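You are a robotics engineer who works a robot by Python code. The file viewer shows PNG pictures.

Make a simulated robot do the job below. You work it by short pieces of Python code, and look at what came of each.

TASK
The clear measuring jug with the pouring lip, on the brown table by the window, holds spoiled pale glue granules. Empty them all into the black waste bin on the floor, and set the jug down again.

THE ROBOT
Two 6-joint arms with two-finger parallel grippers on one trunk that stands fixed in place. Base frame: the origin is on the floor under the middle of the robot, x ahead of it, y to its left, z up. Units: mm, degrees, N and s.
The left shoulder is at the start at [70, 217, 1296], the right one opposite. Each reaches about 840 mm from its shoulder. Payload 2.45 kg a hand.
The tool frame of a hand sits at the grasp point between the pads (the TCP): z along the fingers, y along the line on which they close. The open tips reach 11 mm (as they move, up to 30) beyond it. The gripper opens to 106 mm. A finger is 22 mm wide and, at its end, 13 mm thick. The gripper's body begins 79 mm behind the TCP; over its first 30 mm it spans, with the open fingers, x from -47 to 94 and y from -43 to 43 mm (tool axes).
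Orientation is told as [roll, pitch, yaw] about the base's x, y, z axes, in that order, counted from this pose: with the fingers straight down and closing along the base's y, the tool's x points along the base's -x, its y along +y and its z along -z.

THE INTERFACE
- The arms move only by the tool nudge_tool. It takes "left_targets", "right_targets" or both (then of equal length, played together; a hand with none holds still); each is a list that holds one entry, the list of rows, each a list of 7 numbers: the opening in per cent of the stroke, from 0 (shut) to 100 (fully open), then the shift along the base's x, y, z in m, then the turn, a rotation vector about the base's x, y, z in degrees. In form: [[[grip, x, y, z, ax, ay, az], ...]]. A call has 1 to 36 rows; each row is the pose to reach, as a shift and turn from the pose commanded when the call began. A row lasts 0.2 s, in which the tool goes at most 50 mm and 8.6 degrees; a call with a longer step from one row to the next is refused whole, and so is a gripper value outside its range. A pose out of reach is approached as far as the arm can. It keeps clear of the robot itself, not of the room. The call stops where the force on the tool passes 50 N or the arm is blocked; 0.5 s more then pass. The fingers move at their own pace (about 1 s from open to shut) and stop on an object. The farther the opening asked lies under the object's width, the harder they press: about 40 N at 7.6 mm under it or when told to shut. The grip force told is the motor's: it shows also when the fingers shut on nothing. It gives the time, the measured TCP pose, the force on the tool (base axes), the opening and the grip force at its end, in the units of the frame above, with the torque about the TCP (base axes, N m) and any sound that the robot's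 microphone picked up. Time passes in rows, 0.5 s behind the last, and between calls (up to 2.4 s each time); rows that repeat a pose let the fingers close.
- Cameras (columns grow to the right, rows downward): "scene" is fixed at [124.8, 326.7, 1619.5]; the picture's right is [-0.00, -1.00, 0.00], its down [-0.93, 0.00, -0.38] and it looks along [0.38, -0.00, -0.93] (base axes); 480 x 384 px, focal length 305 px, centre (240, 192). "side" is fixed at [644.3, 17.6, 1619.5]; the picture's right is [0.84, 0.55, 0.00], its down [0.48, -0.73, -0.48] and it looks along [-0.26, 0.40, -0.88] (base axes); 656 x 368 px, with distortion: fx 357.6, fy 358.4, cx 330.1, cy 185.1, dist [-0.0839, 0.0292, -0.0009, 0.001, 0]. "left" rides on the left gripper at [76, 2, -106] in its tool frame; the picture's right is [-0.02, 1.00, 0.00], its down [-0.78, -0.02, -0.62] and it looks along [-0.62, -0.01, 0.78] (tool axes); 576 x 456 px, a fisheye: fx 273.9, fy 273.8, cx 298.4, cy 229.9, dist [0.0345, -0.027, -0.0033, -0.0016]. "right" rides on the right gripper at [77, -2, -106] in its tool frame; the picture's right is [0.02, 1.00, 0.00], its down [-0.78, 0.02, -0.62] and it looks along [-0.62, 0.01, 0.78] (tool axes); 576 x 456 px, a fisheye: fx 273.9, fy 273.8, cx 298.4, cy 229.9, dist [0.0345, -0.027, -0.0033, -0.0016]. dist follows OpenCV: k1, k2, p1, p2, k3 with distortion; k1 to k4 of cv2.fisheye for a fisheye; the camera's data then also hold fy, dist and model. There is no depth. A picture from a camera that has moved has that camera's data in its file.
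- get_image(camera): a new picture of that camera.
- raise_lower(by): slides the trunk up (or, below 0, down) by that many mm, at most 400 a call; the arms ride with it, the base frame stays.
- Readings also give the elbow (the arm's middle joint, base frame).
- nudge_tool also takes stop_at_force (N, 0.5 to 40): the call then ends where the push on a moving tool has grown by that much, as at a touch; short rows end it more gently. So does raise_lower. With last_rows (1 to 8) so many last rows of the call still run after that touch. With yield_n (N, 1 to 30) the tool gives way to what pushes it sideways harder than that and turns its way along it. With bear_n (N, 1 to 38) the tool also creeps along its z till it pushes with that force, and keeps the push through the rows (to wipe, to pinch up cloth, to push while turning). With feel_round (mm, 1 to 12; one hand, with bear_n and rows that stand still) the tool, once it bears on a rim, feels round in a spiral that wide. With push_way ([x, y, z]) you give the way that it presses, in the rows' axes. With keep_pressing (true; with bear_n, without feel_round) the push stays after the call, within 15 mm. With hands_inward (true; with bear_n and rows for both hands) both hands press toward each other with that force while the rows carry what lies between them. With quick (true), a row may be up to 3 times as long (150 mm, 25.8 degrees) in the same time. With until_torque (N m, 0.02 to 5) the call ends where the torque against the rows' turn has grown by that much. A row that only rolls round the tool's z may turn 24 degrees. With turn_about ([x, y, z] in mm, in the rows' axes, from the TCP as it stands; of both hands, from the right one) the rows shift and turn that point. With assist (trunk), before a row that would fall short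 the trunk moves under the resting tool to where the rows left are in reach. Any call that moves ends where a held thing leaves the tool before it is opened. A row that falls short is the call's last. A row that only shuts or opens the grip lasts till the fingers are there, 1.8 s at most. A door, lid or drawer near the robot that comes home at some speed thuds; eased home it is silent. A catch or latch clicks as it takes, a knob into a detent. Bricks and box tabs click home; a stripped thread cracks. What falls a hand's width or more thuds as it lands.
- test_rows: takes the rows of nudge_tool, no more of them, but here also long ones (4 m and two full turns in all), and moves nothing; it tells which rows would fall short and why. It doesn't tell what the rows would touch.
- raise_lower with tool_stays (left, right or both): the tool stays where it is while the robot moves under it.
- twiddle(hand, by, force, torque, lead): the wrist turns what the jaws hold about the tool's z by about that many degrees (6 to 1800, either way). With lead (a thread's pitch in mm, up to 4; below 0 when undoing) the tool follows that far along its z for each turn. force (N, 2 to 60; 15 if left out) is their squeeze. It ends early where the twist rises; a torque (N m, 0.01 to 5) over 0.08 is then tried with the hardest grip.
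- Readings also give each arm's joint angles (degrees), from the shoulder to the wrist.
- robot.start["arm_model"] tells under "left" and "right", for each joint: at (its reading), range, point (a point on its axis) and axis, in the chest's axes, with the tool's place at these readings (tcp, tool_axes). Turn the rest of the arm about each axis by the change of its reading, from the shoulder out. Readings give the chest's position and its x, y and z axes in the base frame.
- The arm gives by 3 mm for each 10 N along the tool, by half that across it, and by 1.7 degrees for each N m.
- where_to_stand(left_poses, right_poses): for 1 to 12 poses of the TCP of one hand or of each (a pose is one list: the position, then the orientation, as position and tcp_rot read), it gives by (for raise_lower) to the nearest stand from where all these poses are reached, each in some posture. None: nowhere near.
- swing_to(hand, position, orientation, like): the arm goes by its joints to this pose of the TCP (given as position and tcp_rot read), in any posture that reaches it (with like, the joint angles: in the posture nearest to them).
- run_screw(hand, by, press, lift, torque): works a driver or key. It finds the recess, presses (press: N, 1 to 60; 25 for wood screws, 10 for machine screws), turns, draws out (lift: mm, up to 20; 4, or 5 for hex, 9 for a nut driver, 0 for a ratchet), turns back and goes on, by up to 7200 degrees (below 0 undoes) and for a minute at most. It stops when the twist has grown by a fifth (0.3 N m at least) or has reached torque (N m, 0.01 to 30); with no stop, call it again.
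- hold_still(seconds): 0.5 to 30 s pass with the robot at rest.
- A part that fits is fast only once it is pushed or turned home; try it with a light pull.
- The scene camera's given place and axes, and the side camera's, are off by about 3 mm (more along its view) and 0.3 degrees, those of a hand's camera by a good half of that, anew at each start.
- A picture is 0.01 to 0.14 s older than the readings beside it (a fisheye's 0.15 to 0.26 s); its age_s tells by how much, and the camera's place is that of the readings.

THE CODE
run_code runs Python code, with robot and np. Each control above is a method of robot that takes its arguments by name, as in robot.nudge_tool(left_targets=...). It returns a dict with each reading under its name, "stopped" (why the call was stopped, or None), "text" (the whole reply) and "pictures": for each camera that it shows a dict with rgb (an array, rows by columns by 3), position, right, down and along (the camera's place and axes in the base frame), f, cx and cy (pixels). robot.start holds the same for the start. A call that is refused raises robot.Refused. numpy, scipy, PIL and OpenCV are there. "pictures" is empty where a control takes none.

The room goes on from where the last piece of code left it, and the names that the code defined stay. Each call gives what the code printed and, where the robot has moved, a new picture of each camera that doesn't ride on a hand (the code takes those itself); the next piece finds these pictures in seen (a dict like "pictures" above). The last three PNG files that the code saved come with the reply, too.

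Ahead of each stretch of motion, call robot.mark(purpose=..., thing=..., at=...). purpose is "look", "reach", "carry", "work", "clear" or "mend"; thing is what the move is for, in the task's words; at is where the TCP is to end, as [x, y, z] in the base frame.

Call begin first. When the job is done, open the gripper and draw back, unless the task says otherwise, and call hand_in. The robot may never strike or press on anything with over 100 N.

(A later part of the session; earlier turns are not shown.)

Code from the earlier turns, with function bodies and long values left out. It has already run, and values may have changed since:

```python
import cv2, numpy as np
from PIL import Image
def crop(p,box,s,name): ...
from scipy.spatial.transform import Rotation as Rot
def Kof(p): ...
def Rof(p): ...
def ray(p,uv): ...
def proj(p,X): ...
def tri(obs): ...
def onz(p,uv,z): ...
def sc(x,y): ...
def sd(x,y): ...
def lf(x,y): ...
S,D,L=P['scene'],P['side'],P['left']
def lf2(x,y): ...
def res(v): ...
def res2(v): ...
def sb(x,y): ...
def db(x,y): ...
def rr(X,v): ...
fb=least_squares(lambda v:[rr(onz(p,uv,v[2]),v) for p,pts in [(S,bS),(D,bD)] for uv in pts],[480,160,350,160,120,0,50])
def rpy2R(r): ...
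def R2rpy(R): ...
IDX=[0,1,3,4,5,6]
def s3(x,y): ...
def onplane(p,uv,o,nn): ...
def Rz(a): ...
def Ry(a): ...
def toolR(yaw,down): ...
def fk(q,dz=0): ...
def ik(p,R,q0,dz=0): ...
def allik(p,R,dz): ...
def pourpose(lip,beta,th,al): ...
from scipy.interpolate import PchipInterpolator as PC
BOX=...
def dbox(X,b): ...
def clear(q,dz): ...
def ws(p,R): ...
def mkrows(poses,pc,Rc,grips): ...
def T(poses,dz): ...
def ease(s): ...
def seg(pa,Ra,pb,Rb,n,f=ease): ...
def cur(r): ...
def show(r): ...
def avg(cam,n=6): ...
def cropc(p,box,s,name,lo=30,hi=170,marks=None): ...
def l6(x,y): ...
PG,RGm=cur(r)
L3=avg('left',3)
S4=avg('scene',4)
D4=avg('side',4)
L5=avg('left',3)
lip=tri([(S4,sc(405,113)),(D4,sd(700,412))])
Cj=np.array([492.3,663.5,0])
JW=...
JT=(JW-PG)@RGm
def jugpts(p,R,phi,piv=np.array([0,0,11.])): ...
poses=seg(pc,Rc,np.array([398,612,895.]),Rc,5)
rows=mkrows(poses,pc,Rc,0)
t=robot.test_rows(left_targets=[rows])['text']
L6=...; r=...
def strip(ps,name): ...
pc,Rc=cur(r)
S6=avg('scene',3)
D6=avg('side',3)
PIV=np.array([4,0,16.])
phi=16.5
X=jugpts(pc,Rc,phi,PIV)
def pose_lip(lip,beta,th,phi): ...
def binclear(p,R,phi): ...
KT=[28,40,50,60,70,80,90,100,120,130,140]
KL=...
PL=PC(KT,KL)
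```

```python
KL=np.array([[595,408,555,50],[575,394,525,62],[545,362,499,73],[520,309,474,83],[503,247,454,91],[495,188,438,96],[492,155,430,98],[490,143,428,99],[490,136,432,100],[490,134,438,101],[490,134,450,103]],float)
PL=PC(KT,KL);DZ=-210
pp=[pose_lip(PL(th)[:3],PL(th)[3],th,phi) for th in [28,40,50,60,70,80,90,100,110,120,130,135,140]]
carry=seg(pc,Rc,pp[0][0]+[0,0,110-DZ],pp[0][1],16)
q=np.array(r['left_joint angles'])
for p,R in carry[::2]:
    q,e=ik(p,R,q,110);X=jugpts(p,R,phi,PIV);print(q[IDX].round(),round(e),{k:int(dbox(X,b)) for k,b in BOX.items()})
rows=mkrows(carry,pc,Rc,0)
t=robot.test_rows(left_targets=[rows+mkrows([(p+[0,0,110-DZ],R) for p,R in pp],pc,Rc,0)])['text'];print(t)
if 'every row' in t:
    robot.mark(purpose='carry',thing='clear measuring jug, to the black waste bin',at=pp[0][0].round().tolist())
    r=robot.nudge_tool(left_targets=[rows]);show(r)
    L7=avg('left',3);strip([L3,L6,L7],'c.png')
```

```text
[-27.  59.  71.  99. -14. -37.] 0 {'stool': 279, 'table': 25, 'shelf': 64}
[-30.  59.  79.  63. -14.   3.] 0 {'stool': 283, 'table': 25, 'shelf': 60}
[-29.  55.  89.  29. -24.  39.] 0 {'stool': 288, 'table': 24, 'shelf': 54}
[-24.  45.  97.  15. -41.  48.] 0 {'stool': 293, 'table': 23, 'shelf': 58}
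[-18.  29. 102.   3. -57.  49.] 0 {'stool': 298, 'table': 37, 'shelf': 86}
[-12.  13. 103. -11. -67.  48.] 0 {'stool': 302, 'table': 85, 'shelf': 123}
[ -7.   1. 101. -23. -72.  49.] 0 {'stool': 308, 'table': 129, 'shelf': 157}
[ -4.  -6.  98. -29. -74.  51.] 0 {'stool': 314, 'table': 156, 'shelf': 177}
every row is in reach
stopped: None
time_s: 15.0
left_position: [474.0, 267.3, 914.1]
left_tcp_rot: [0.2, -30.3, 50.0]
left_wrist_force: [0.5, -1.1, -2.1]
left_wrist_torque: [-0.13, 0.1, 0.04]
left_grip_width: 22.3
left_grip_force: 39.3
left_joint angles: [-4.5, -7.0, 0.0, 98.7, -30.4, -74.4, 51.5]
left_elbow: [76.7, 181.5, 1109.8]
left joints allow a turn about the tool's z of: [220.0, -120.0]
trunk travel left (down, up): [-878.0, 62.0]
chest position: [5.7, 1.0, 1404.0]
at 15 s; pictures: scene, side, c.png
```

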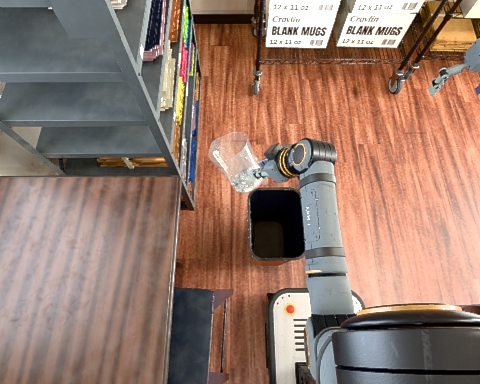

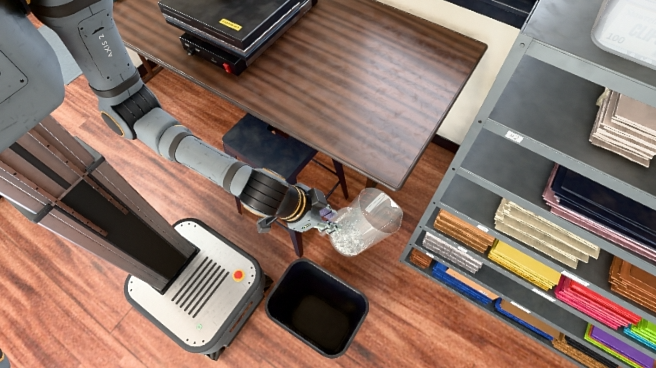

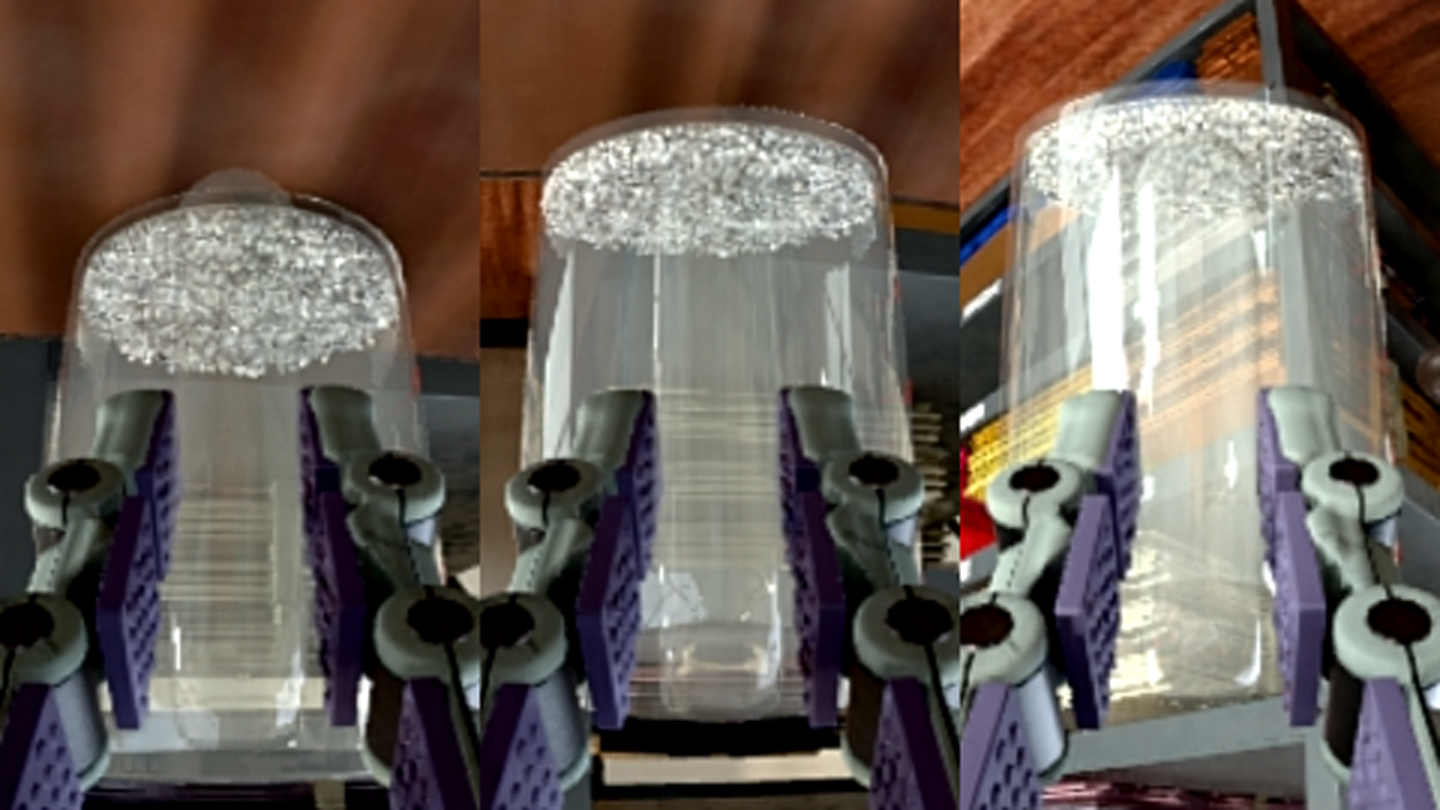

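```python
DZ=-195
r=robot.raise_lower(by=DZ-110);show(r)
L8=avg('left',3);strip([L6,L7,L8],'c.png')
pc,Rc=cur(r)
for ph in [0,14,16.5,20,22,24,28]:
    v=proj(L8,jugpts(pc,Rc,ph,PIV))[:,1];print(ph,((v[30:60].min()-40)*3).round(),((v[30:60].max()-40)*3).round())
```

```text
stopped: None
time_s: 19.1
left_position: [472.5, 266.9, 609.1]
left_tcp_rot: [0.2, -30.3, 50.1]
left_wrist_force: [0.1, 0.5, -2.4]
left_wrist_torque: [-0.09, 0.1, 0.04]
left_grip_width: 22.3
left_grip_force: 39.7
left_joint angles: [-4.4, -6.9, 0.0, 98.7, -30.3, -74.6, 51.5]
left_elbow: [78.0, 181.1, 803.8]
trunk travel left (down, up): [-573.0, 367.0]
chest position: [4.4, -1.0, 1099.6]
0 207.0 357.0
14 129.0 248.0
16.5 115.0 228.0
20 96.0 201.0
22 86.0 185.0
24 75.0 169.0
28 54.0 137.0
at 19 s; pictures: scene, side, c.png
```

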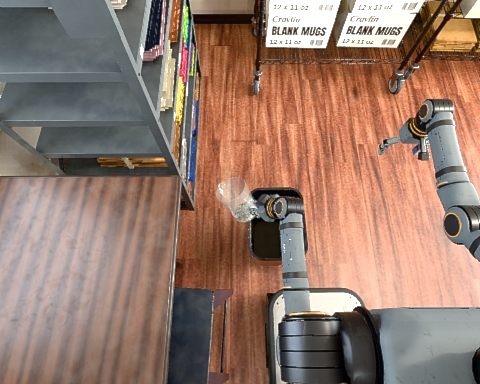

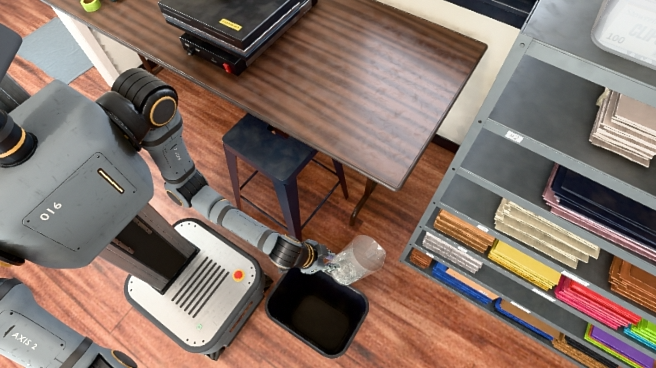

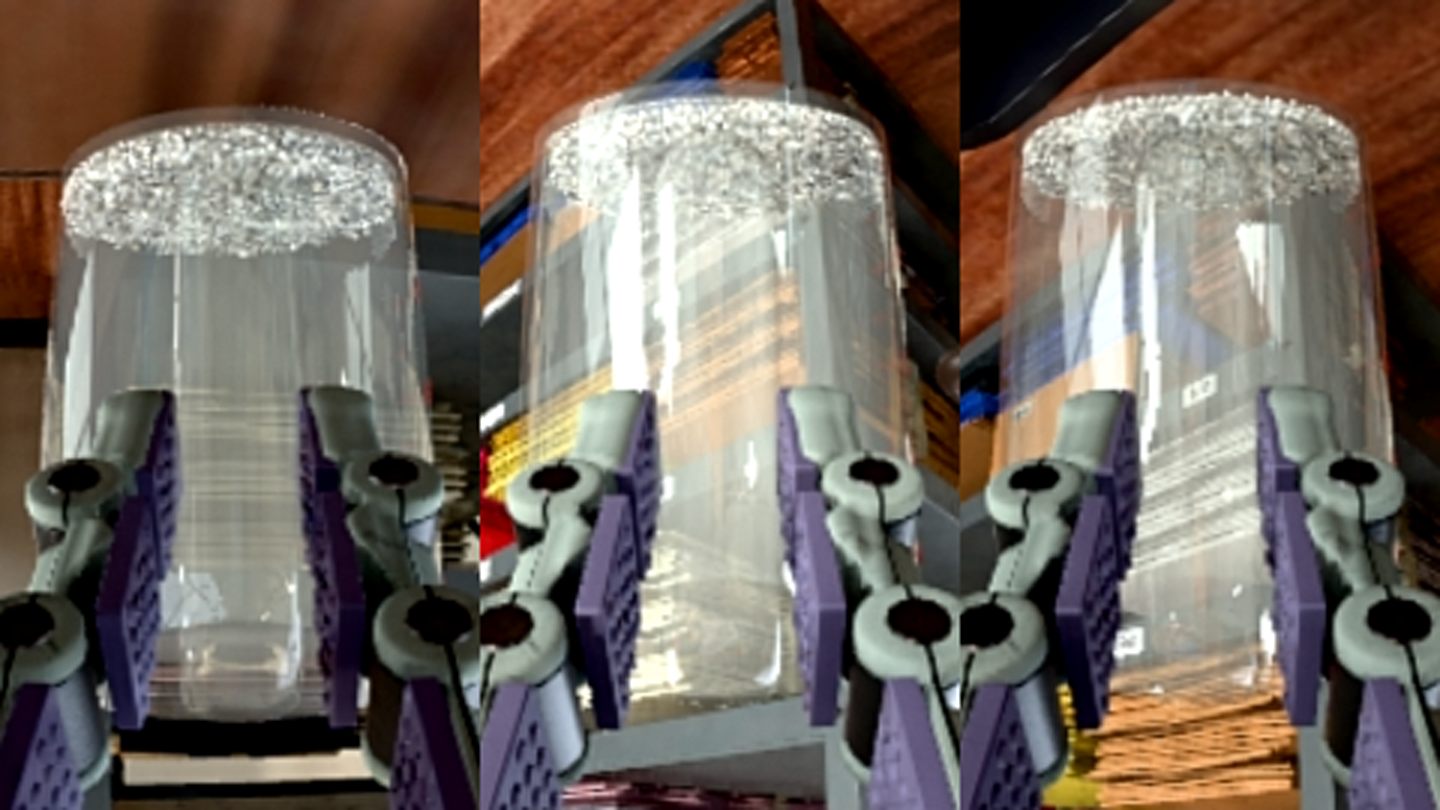

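```python
phi=21.5
l0=jugpts(pc,Rc,phi,PIV)[-1];print(l0)
KT=[33.2,42,51,60,70,80,90,100,120,130,140]
KL=np.array([list(l0)+[50],[572,392,528,61],[548,366,500,72],[524,322,476,82],[505,262,454,90],[495,203,437,96],[492,160,428,98],[490,143,425,99],[490,134,426,100],[490,130,428,102],[490,128,436,105]],float)
PL=PC(KT,KL)
def PP(th): return pose_lip(PL(th)[:3],PL(th)[3],th,phi)
q=np.array(r['left_joint angles'])
for th in [33.2,42,51,60,70,80,90,100,110,120,130,135,140]:
    p,R=PP(th);q,e=ik(p,R,q,DZ);pts=fk(q,DZ)[2]
    print('   ',th,q[IDX].round().astype(int),round(e),'tcp',p.round(),'wrist',pts[5].round(),clear(q,DZ),'bin',binclear(p,R,phi))
N=16;poses=[PP(33.2+(86-33.2)*ease(i/N)) for i in range(1,N+1)]
rows=mkrows(poses,pc,Rc,0)
t=robot.test_rows(left_targets=[rows+mkrows([PP(x) for x in (95,105,115,125,135,140)],pc,Rc,0)])['text'];print(t)
if 'every row' in t:
    robot.mark(purpose='work',thing='pour the glue granules from the jug into the black waste bin',at=PP(130)[0].round().tolist())
    r=robot.nudge_tool(left_targets=[rows]);show(r)
    L9=avg('left',2);crop(L9,(0,0,576,456),2,'c.png')
    D9=avg('side',2);crop(D9,(245,225,395,368),6,'b.png')
```

```text
[591.51870031 403.67156375 553.36406086]
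    33.2 [ -4  -7  98 -30 -74  51] 0 tcp [472. 267. 609.] wrist [402. 183. 796.] {'stool': 286, 'table': 250, 'shelf': 359} bin 52
    42 [  5  -8  91 -26 -85  61] 0 tcp [486. 245. 611.] wrist [447. 175. 813.] {'stool': 296, 'table': 271, 'shelf': 373} bin 37
    51 [ 11  -7  84 -19 -92  72] 0 tcp [496. 219. 608.] wrist [482. 175. 820.] {'stool': 301, 'table': 297, 'shelf': 392} bin 50
    60 [ 15  -7  80 -10 -95  83] 0 tcp [501. 187. 607.] wrist [499. 174. 824.] {'stool': 305, 'table': 326, 'shelf': 420} bin 71
    70 [ 15  -6  80   0 -95  92] 0 tcp [501. 150. 607.] wrist [501. 175. 823.] {'stool': 305, 'table': 337, 'shelf': 431} bin 62
    80 [ 14  -6  81  11 -92  98] 0 tcp [500. 120. 607.] wrist [493. 181. 815.] {'stool': 298, 'table': 332, 'shelf': 428} bin 39
    90 [ 11  -2  82  24 -89  99] 0 tcp [495. 107. 610.] wrist [482. 203. 804.] {'stool': 278, 'table': 311, 'shelf': 412} bin 52
    100 [  9   5  82  41 -86  97] 0 tcp [489. 122. 614.] wrist [469. 250. 788.] {'stool': 241, 'table': 265, 'shelf': 376} bin 62
    110 [  8  13  77  59 -82  91] 0 tcp [484. 150. 614.] wrist [458. 305. 764.] {'stool': 208, 'table': 207, 'shelf': 335} bin 72
    120 [  8  18  68  76 -81  82] 0 tcp [478. 178. 610.] wrist [447. 356. 730.] {'stool': 185, 'table': 153, 'shelf': 302} bin 80
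    130 [ 10  21  56  90 -82  70] 0 tcp [470. 204. 601.] wrist [429. 399. 688.] {'stool': 162, 'table': 111, 'shelf': 285} bin 77
    135 [ 12  22  48  96 -84  63] 0 tcp [465. 217. 597.] wrist [417. 417. 666.] {'stool': 151, 'table': 92, 'shelf': 283} bin 77
    140 [ 15  22  38 101 -87  57] 0 tcp [459. 229. 593.] wrist [404. 433. 644.] {'stool': 140, 'table': 81, 'shelf': 286} bin 78
every row is in reach
stopped: None
time_s: 22.7
left_position: [497.7, 109.0, 609.2]
left_tcp_rot: [-0.3, 22.1, 97.2]
left_wrist_force: [0.0, -0.2, -3.1]
left_wrist_torque: [0.1, -0.02, 0.0]
left_grip_width: 22.3
left_grip_force: 40.3
left_joint angles: [11.8, -4.2, 0.0, 82.7, 17.8, -90.9, 98.8]
left_elbow: [157.9, 194.9, 818.2]
left joints allow a turn about the tool's z of: [270.0, -70.0]
trunk travel left (down, up): [-573.0, 367.0]
chest position: [4.8, -1.2, 1099.7]
at 24 s; pictures: scene, side, c.png, b.png
```

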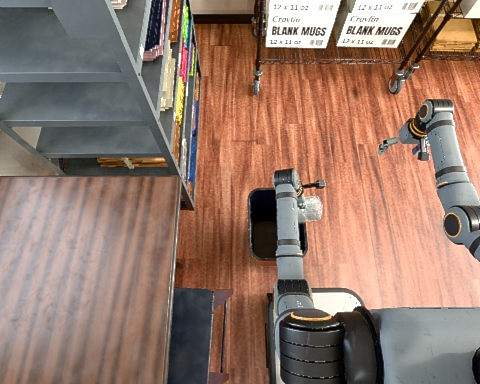

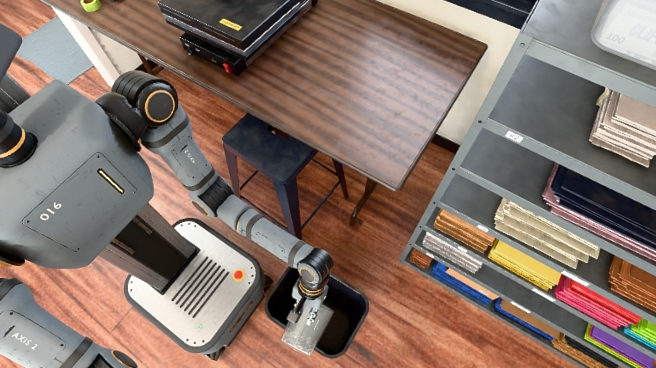

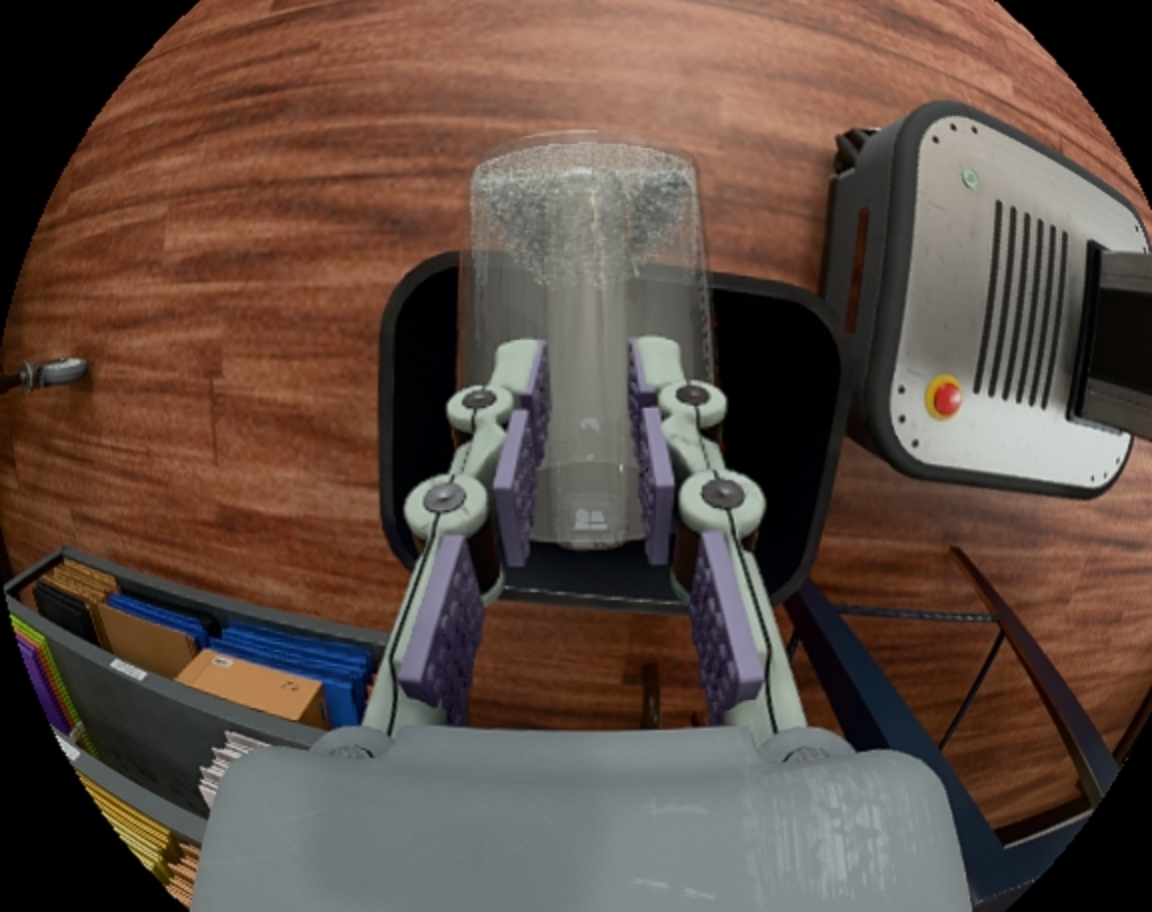

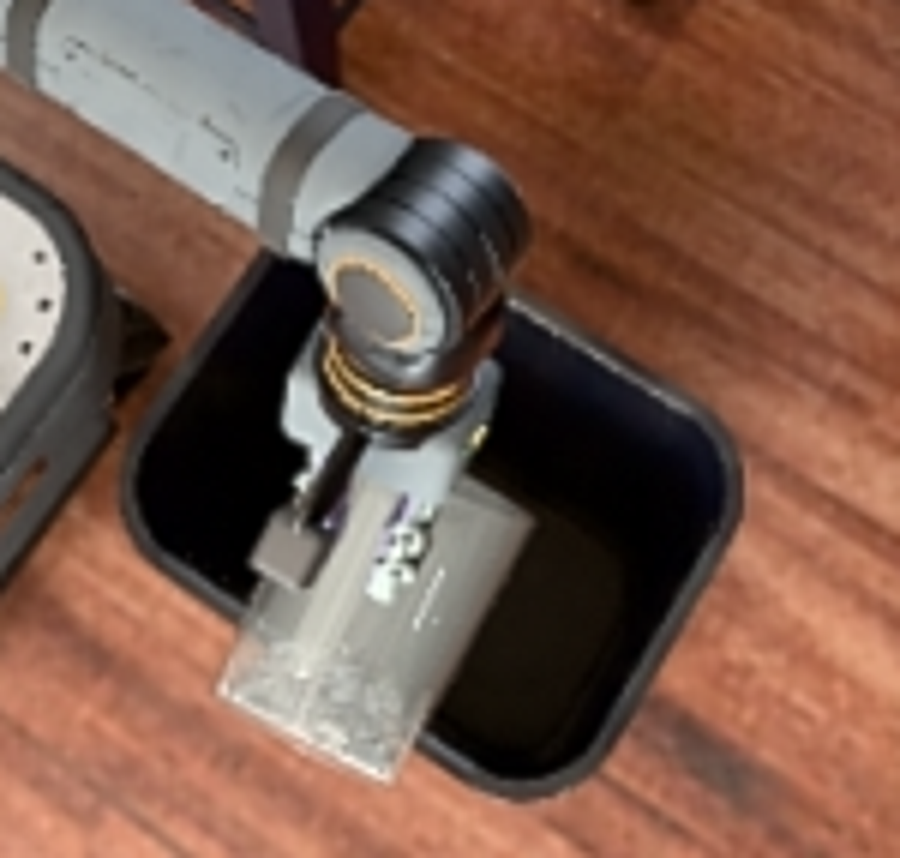

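```python
pc,Rc=cur(r)
N=26;f=PC([0,.08,.3,.9,1],[86,89,102,128,130])
poses=[PP(float(f(i/N))) for i in range(1,N+1)]
rows=mkrows(poses,pc,Rc,0)
t=robot.test_rows(left_targets=[rows])['text'];print(t)
if 'every row' in t:
    r=robot.nudge_tool(left_targets=[rows]);show(r)
    L10=avg('left',1);crop(L10,(0,0,576,456),2,'c.png')
    D10=avg('side',2);crop(D10,(245,225,395,368),6,'b.png')
```

```text
every row is in reach
stopped: None
time_s: 30.3
left_position: [471.3, 204.8, 600.4]
left_tcp_rot: [0.4, 66.9, 102.4]
left_wrist_force: [-0.1, -0.3, -1.8]
left_wrist_torque: [0.19, 0.01, 0.01]
left_grip_width: 22.3
left_grip_force: 40.6
left_joint angles: [9.9, 21.3, 0.0, 56.0, 90.9, -82.1, 69.7]
left_elbow: [145.8, 327.9, 831.6]
left joints allow a turn about the tool's z of: [240.0, -100.0]
trunk travel left (down, up): [-573.0, 367.0]
chest position: [4.5, -0.5, 1099.7]
at 30 s; pictures: scene, side, c.png, b.png
```

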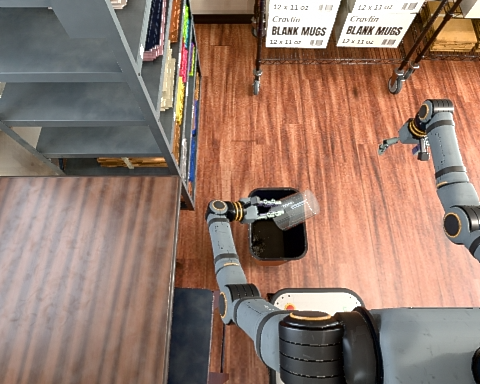

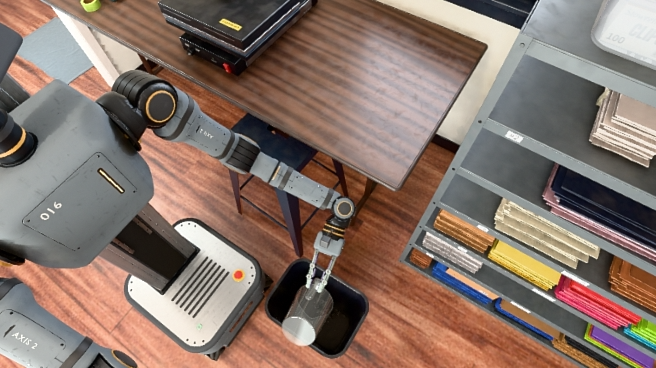

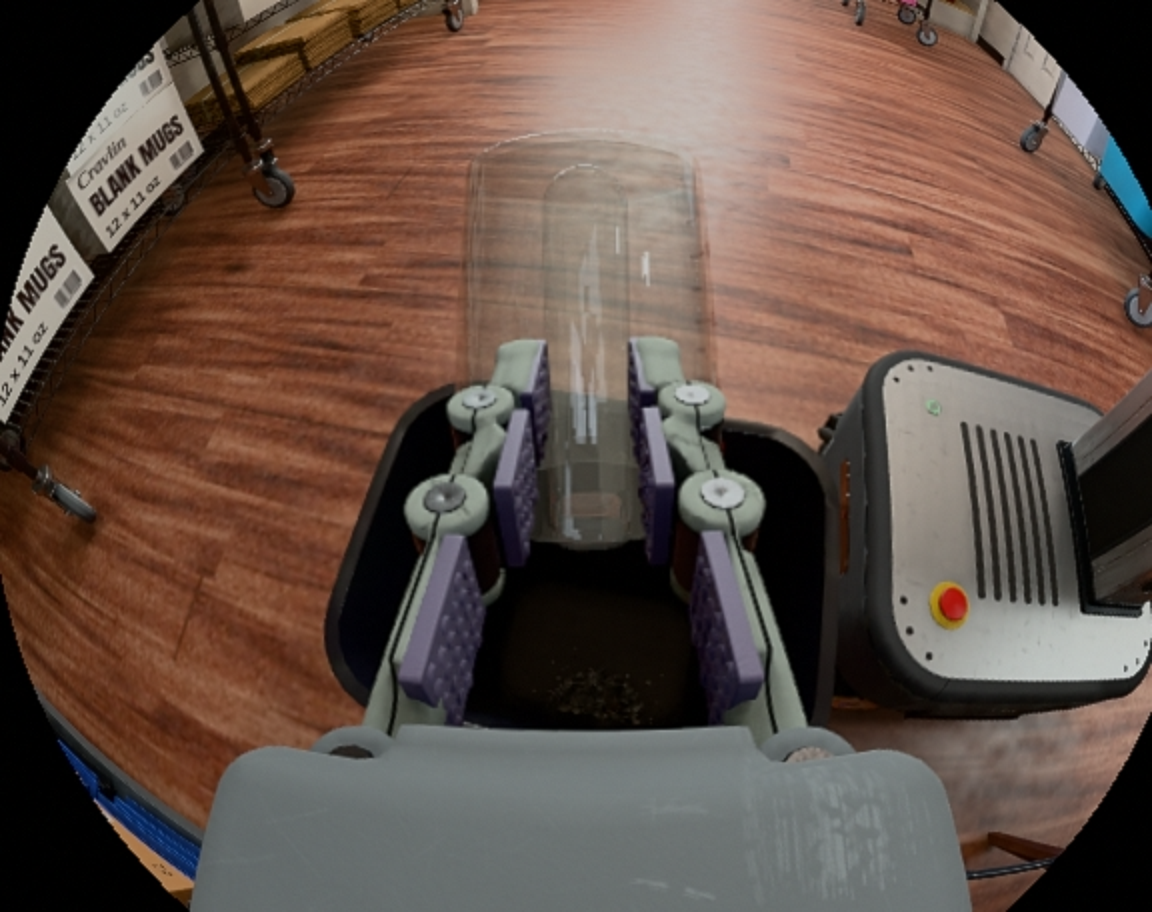

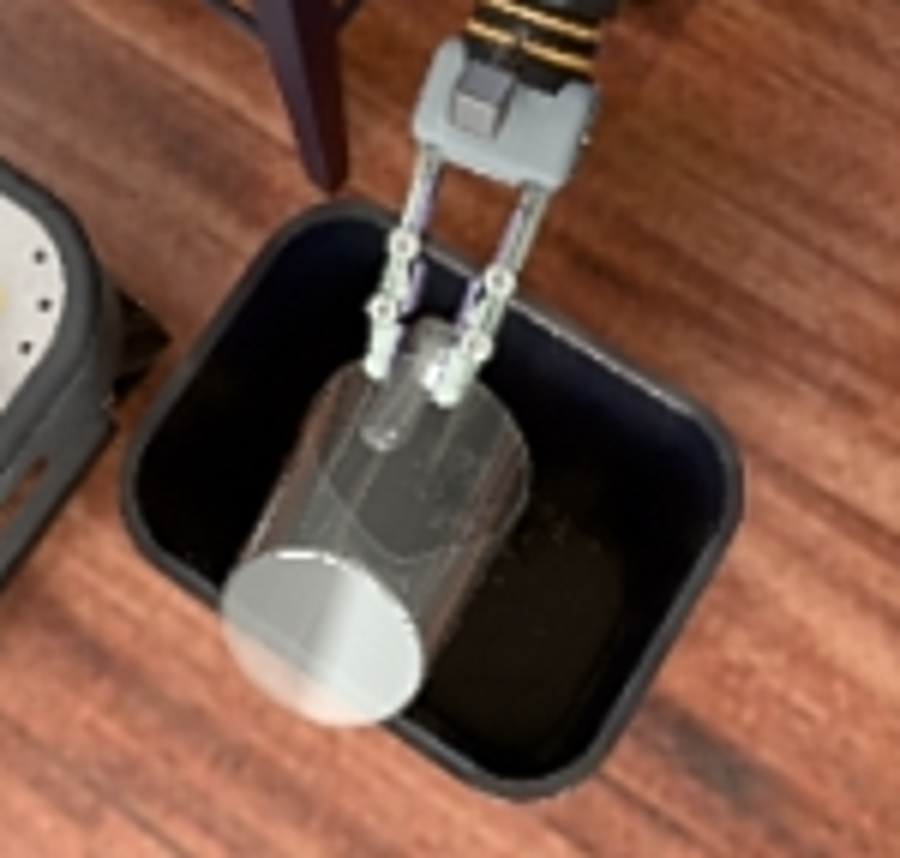

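```python
L11=avg('left',5);cropc(L11,(215,55,375,285),5,'a.png',20,200)
S11=avg('scene',5);cropc(S11,(225,170,335,280),8,'b.png',0,230)
g=(255*(L11['rgb'][260:380,220:380]/255.)**0.5).astype(np.uint8);Image.fromarray(cv2.resize(g,None,fx=6,fy=6,interpolation=cv2.INTER_CUBIC)).save('c.png')
```

```text
at 30 s; pictures: a.png, b.png, c.png
```

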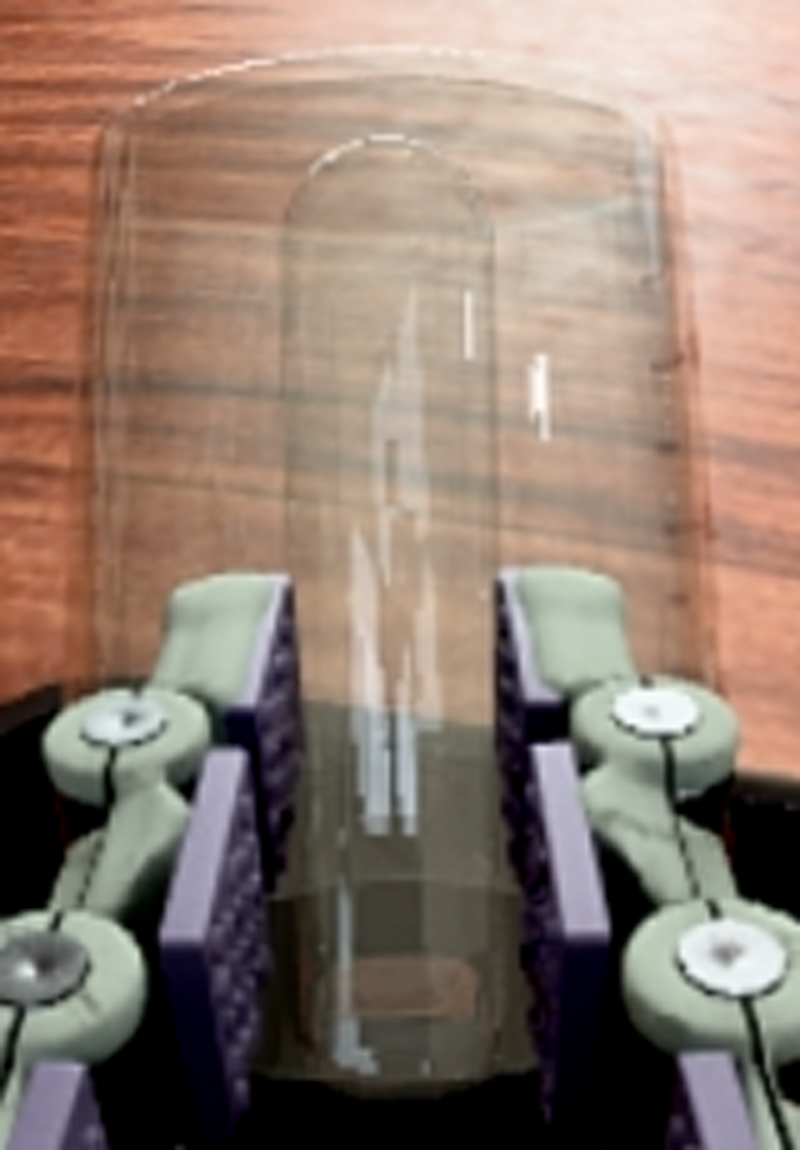

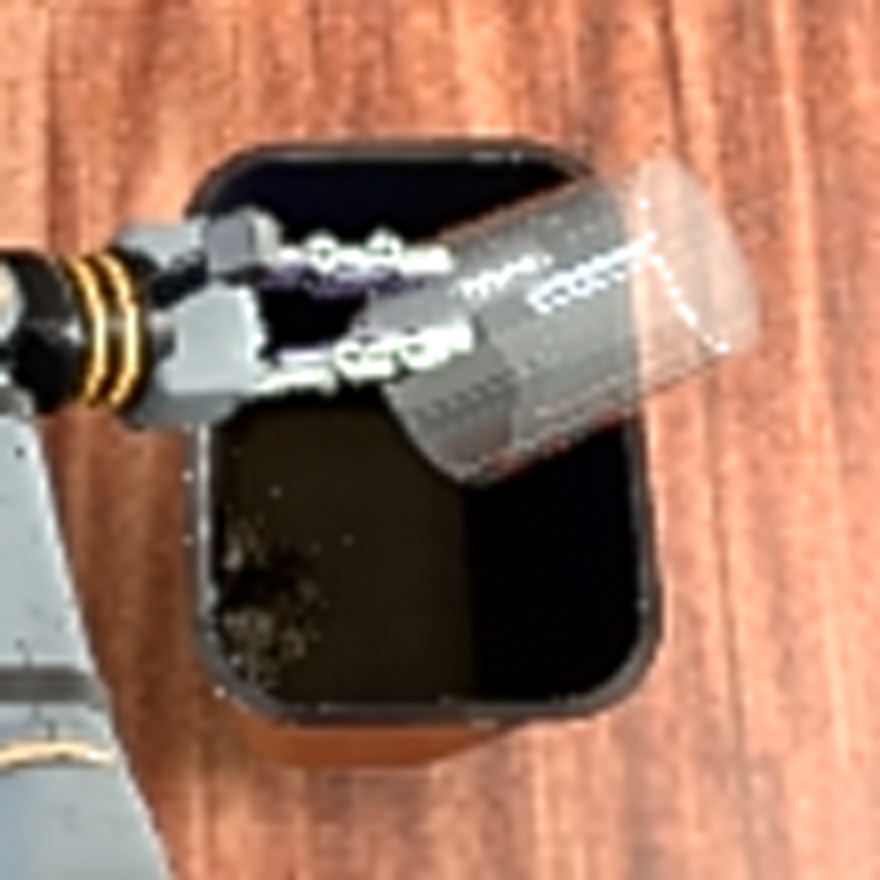

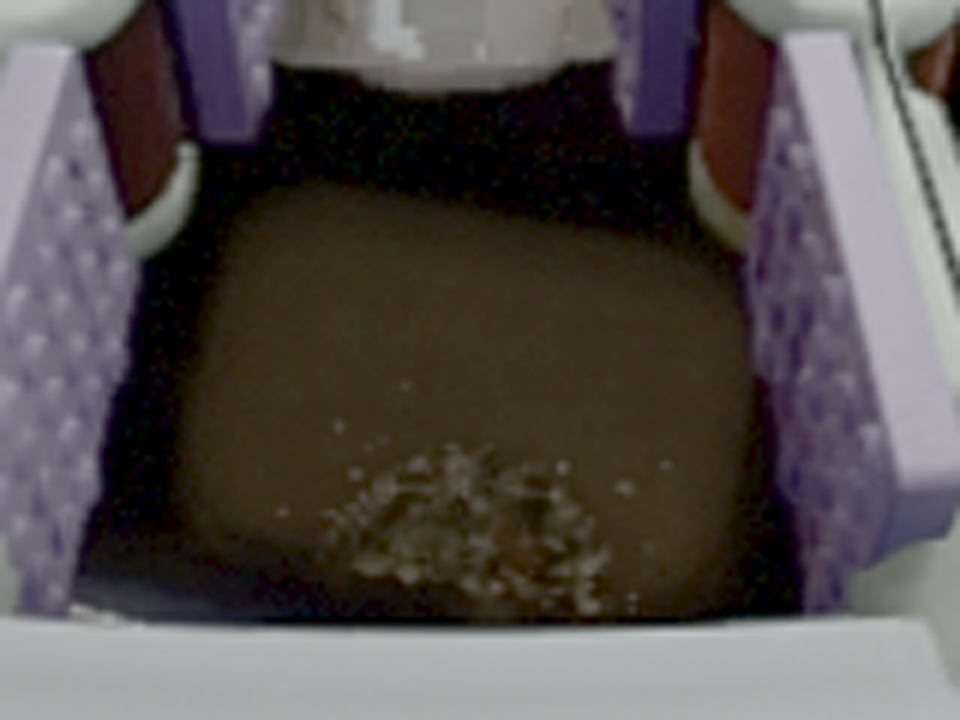

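```python
pc,Rc=cur(r)
ths=np.linspace(130,33.2,200);ps=[PP(x) for x in ths]
arc=np.r_[0,np.cumsum([Rot.from_matrix(b[1]@a[1].T).magnitude() for a,b in zip(ps,ps[1:])])];print(np.degrees(arc[-1]))
N=18;w=np.minimum(1,np.minimum(np.arange(1,N+1),np.arange(N,0,-1))/3.);s=np.cumsum(w)/w.sum()
poses=[PP(float(np.interp(x*arc[-1],arc,ths))) for x in s]
rows=mkrows(poses,pc,Rc,0)
t=robot.test_rows(left_targets=[rows])['text'];print(t)
if 'every row' in t:
    robot.mark(purpose='carry',thing='emptied measuring jug, back to the brown table',at=[376,647,828])
    r=robot.nudge_tool(left_targets=[rows]);show(r)
    p1,R1=cur(r);X=jugpts(p1,R1,phi,PIV);print('jug max y',X[:,1].max())
    if r['stopped'] is None and X[:,1].max()<450:
        r=robot.raise_lower(by=320);show(r)
        L12=avg('left',3);strip([L3,L8,L12],'c.png')
```

```text
116.78587404758241
every row is in reach
stopped: None
time_s: 34.7
left_position: [472.0, 267.1, 609.9]
left_tcp_rot: [0.2, -30.0, 49.9]
left_wrist_force: [-0.2, -0.1, -1.0]
left_wrist_torque: [-0.06, 0.06, 0.02]
left_grip_width: 22.3
left_grip_force: 40.1
left_joint angles: [-4.6, -6.9, 0.0, 99.2, -29.9, -74.8, 51.0]
left_elbow: [77.3, 179.9, 802.6]
left joints allow a turn about the tool's z of: [220.0, -120.0]
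trunk travel left (down, up): [-573.0, 367.0]
chest position: [4.2, -1.0, 1099.7]
jug max y 408.27560807372225
stopped: None
time_s: 39.1
left_position: [472.7, 266.9, 929.6]
left_tcp_rot: [0.1, -30.5, 49.8]
left_wrist_force: [-1.3, -0.6, -2.0]
left_wrist_torque: [-0.07, 0.04, 0.01]
left_grip_width: 22.3
left_grip_force: 39.9
left_joint angles: [-4.8, -7.0, 0.0, 99.0, -30.4, -74.2, 51.3]
left_elbow: [77.1, 183.2, 1124.9]
trunk travel left (down, up): [-893.0, 47.0]
chest position: [5.3, 0.2, 1420.3]
at 39 s; pictures: scene, side, c.png
```

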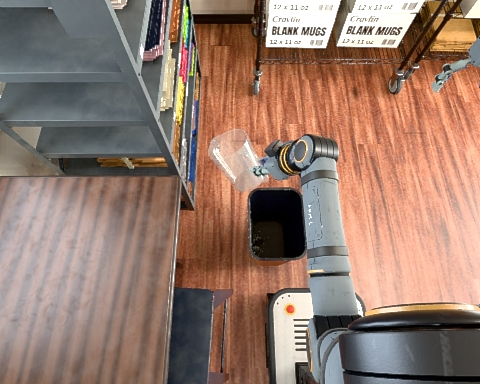

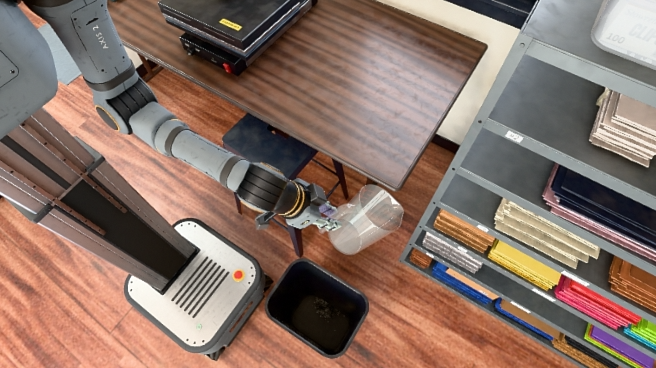

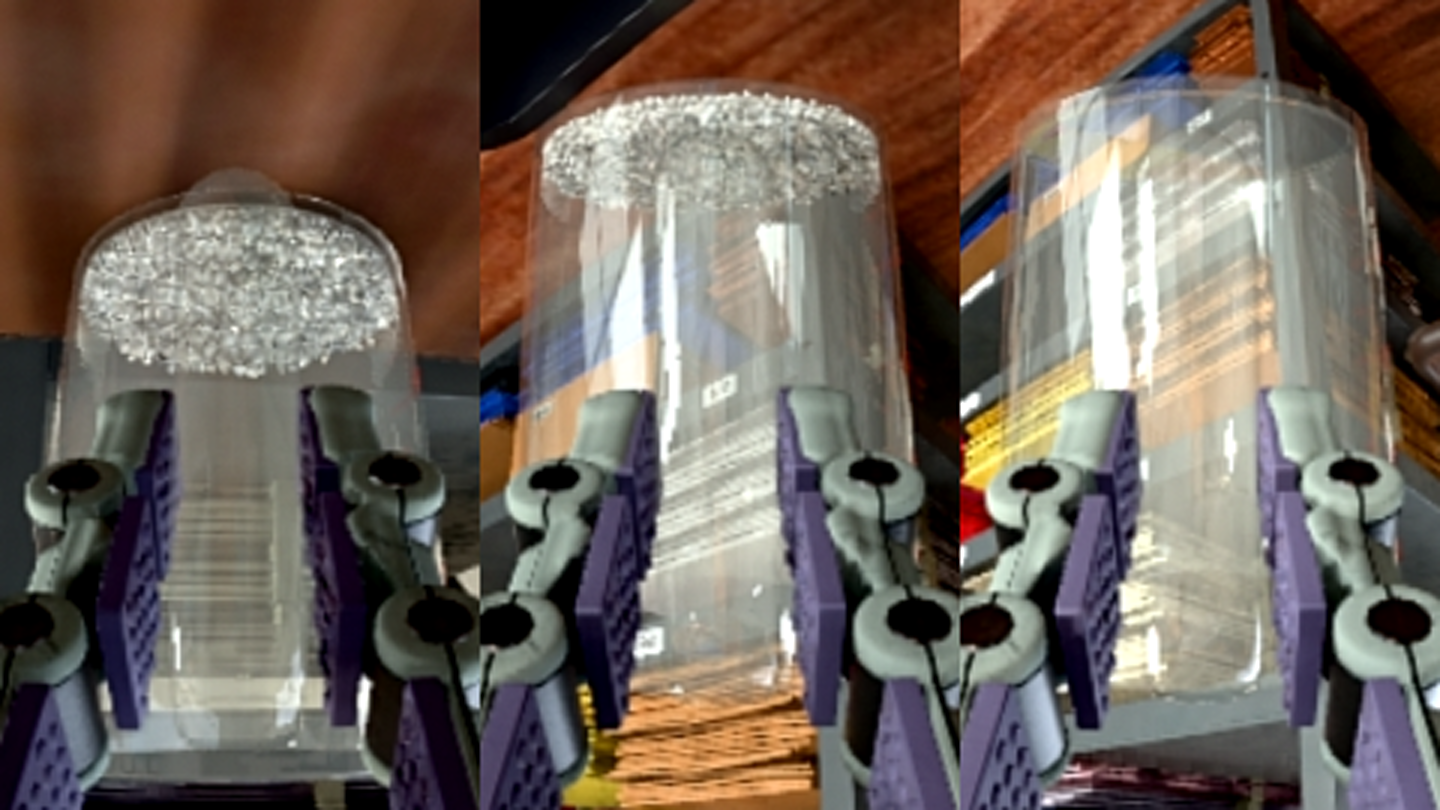

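```python
pc,Rc=cur(r);phi=22.
def pose_base(cxy,beta,a,ph,z=729):
    R=toolR(beta,a);X=jugpts(np.zeros(3),R,ph,PIV);b=X[30:59].mean(0)
    return np.array([cxy[0]-b[0],cxy[1]-b[1],z-X[:,2].min()]),R
for cxy in [(482,660),(485,645)]:
  for beta in [9,0,-8]:
    for a in [26,34,42]:
        o=[]
        for h in [0,25]:
            p,R=pose_base(cxy,beta,a,phi,729+h);o.append([q[IDX].round().astype(int).tolist() for q in allik(p,R,125)])
        print(cxy,beta,a,o)
```

```text
(482, 660) 9 26 [[], []]
(482, 660) 9 34 [[[6, 41, 16, -30, 41, 60], [6, 41, 16, 150, -41, -120]], [[-10, 45, 39, -24, 30, 67], [-10, 45, 39, 156, -30, -113]]]
(482, 660) 9 42 [[[-5, 46, 39, -50, 27, 90], [-5, 46, 39, 130, -28, -90]], [[-13, 50, 50, -50, 23, 98], [-13, 50, 50, 130, -23, -82]]]
(482, 660) 0 26 [[], []]
(482, 660) 0 34 [[], []]
(482, 660) 0 42 [[], [[0, 49, 31, -51, 41, 84], [1, 49, 31, 129, -41, -96]]]
(482, 660) -8 26 [[], []]
(482, 660) -8 34 [[], []]
(482, 660) -8 42 [[], []]
(485, 645) 9 26 [[], [[0, 39, 20, -14, 45, 48], [12, 38, 2, 160, -53, -134]]]
(485, 645) 9 34 [[[-3, 41, 31, -26, 33, 63], [-3, 41, 31, 154, -33, -117]], [[-13, 45, 45, -22, 26, 67], [-13, 45, 45, 158, -26, -113]]]
(485, 645) 9 42 [[[-9, 46, 45, -51, 24, 94], [-9, 46, 45, 129, -24, -86]], [[-16, 50, 54, -52, 20, 102], [-16, 50, 54, 128, -20, -78]]]
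(485, 645) 0 26 [[], []]
(485, 645) 0 34 [[], [[10, 44, 11, -38, 51, 61], [10, 44, 11, 142, -51, -119]]]
(485, 645) 0 42 [[[7, 45, 22, -53, 42, 77], [7, 45, 22, 127, -42, -103]], [[-6, 49, 39, -50, 36, 87], [-5, 49, 39, 130, -36, -93]]]
(485, 645) -8 26 [[], []]
(485, 645) -8 34 [[], []]
(485, 645) -8 42 [[], []]
at 39 s; pictures: none, as the robot has not moved
```

```python
AF=39;BF=10
PF,RF=pose_base((480,657),BF,AF,48-AF);print(PF)
iE=30+int(np.argmax(jugpts(PF,RF,48-AF,PIV)[30:60]@Rz(BF)[:,0]));E=jugpts(PF,RF,48-AF,PIV)[iE];print('edge',E)
def pose_edge(ph,h=0): return E+[0,0,h]-jugpts(np.zeros(3),RF,ph,PIV)[iE],RF
ph_,_=pose_edge(22,16);print(ph_)
K=PC([0,.35,.7,.88,1],np.array([list(pc)+[49.8,59.5],[450,410,920,30,57],[425,555,905,12,50],[410,620,892,9,44],list(ph_)+[BF,AF]]))
N=18;poses=[(K(ease(i/N))[:3],toolR(*K(ease(i/N))[3:])) for i in range(1,N+1)]
q=np.array(r['left_joint angles'])
for p,R in poses:
    q,e=ik(p,R,q,125);X=jugpts(p,R,phi,PIV);print(p.round(),q[IDX].round(),round(e),{k:int(dbox(X,b)) for k,b in BOX.items()})
down=[pose_edge(x) for x in (22,18,13,9)]
for p,R in down:
    q,e=ik(p,R,q,125);print(p.round(),q[IDX].round(),round(e))
rows=mkrows(poses,pc,Rc,0)
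print(robot.test_rows(left_targets=[rows+mkrows(down,pc,Rc,0)])['text'])
```

```text
[375.26445808 640.53442057 827.07654946]
edge [527.73500663 668.16607037 729.26630921]
[397.67417457 644.48585822 873.53326913]
[472. 271. 929.] [ -5.  -6.  99. -30. -74.  51.] 0 {'stool': 317, 'table': 171, 'shelf': 183}
[471. 281. 929.] [ -5.  -4.  99. -27. -74.  50.] 0 {'stool': 314, 'table': 161, 'shelf': 176}
[468. 297. 928.] [ -6.   0. 100. -22. -73.  48.] 0 {'stool': 311, 'table': 146, 'shelf': 164}
[465. 318. 927.] [ -8.   6. 101. -17. -71.  47.] 0 {'stool': 307, 'table': 126, 'shelf': 150}
[461. 344. 925.] [-10.  12. 102. -10. -69.  45.] 0 {'stool': 305, 'table': 102, 'shelf': 132}
[456. 373. 923.] [-12.  20. 102.  -2. -65.  44.] 0 {'stool': 304, 'table': 76, 'shelf': 113}
[451. 404. 920.] [-15.  28. 101.   6. -59.  43.] 0 {'stool': 302, 'table': 50, 'shelf': 94}
[445. 438. 918.] [-18.  37.  98.  14. -51.  41.] 0 {'stool': 300, 'table': 29, 'shelf': 74}
[440. 473. 914.] [-21.  44.  94.  22. -41.  37.] 0 {'stool': 299, 'table': 21, 'shelf': 56}
[434. 508. 911.] [-23.  50.  89.  32. -31.  28.] 0 {'stool': 297, 'table': 20, 'shelf': 42}
[428. 541. 907.] [-24.  53.  83.  45. -23.  15.] 0 {'stool': 294, 'table': 20, 'shelf': 38}
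[422. 571. 903.] [-23.  54.  76.  65. -18.  -7.] 0 {'stool': 291, 'table': 19, 'shelf': 42}
[416. 598. 898.] [-21.  53.  68.  92. -16. -37.] 0 {'stool': 288, 'table': 19, 'shelf': 46}
[411. 618. 893.] [-19.  52.  61. 114. -17. -62.] 0 {'stool': 284, 'table': 18, 'shelf': 51}
[406. 631. 886.] [-16.  50.  55. 127. -19. -77.] 0 {'stool': 280, 'table': 16, 'shelf': 56}
[401. 639. 880.] [-14.  49.  50. 136. -21. -88.] 0 {'stool': 276, 'table': 14, 'shelf': 60}
[399. 643. 875.] [-12.  48.  47. 140. -23. -94.] 0 {'stool': 273, 'table': 12, 'shelf': 63}
[398. 644. 874.] [-12.  47.  46. 142. -23. -96.] 0 {'stool': 272, 'table': 11, 'shelf': 65}
[398. 644. 858.] [  -6.   44.   38.  141.  -27. -100.] 0
[390. 643. 849.] [  -5.   43.   36.  143.  -28. -104.] 0
[381. 642. 837.] [  -3.   42.   30.  145.  -31. -108.] 0
[375. 641. 827.] [   1.   41.   24.  146.  -34. -113.] 0
every row is in reach
at 39 s; pictures: scene, side
```

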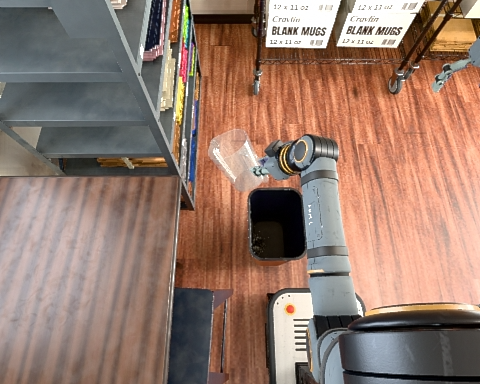

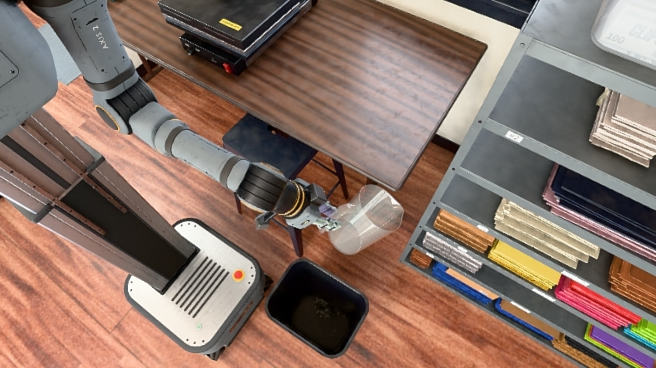

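```python
K=PC([0,.33,.66,.86,1],np.array([list(pc)+[49.8,59.5],[445,410,926,30,57],[421,555,910,12,50],[409,620,895,9,44],list(ph_+[0,0,2])+[BF,AF]]))
N=21;poses=[(K(ease(i/N))[:3],toolR(*K(ease(i/N))[3:])) for i in range(1,N+1)]
rows=mkrows(poses,pc,Rc,0)
t=robot.test_rows(left_targets=[rows+mkrows(down,pc,Rc,0)])['text'];print(t)
if 'every row' in t:
    robot.mark(purpose='carry',thing='emptied measuring jug, back to the brown table',at=PF.round().tolist())
    r=robot.nudge_tool(left_targets=[rows]);show(r)
    L13=avg('left',3);strip([L3,L12,L13],'c.png')
    pc,Rc=cur(r);X=jugpts(pc,Rc,phi,PIV);print(X[iE])
    cropc(avg('side',3),(335,70,475,200),7,'b.png',0,255,X)
```

```text
every row is in reach
stopped: None
time_s: 45.0
left_position: [397.4, 645.1, 876.0]
left_tcp_rot: [-0.3, -50.7, 10.4]
left_wrist_force: [0.0, -1.3, -1.5]
left_wrist_torque: [-0.03, 0.15, 0.0]
left_grip_width: 22.3
left_grip_force: 39.8
left_joint angles: [-14.2, 48.3, 0.0, 49.0, 142.9, -22.0, -94.5]
left_elbow: [51.9, 438.4, 1221.2]
left joints allow a turn about the tool's z of: [80.0, -260.0]
trunk travel left (down, up): [-893.0, 47.0]
chest position: [3.6, 2.7, 1419.6]
[526.8044165  668.62144135 747.04177314]
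at 45 s; pictures: scene, side, c.png, b.png
```

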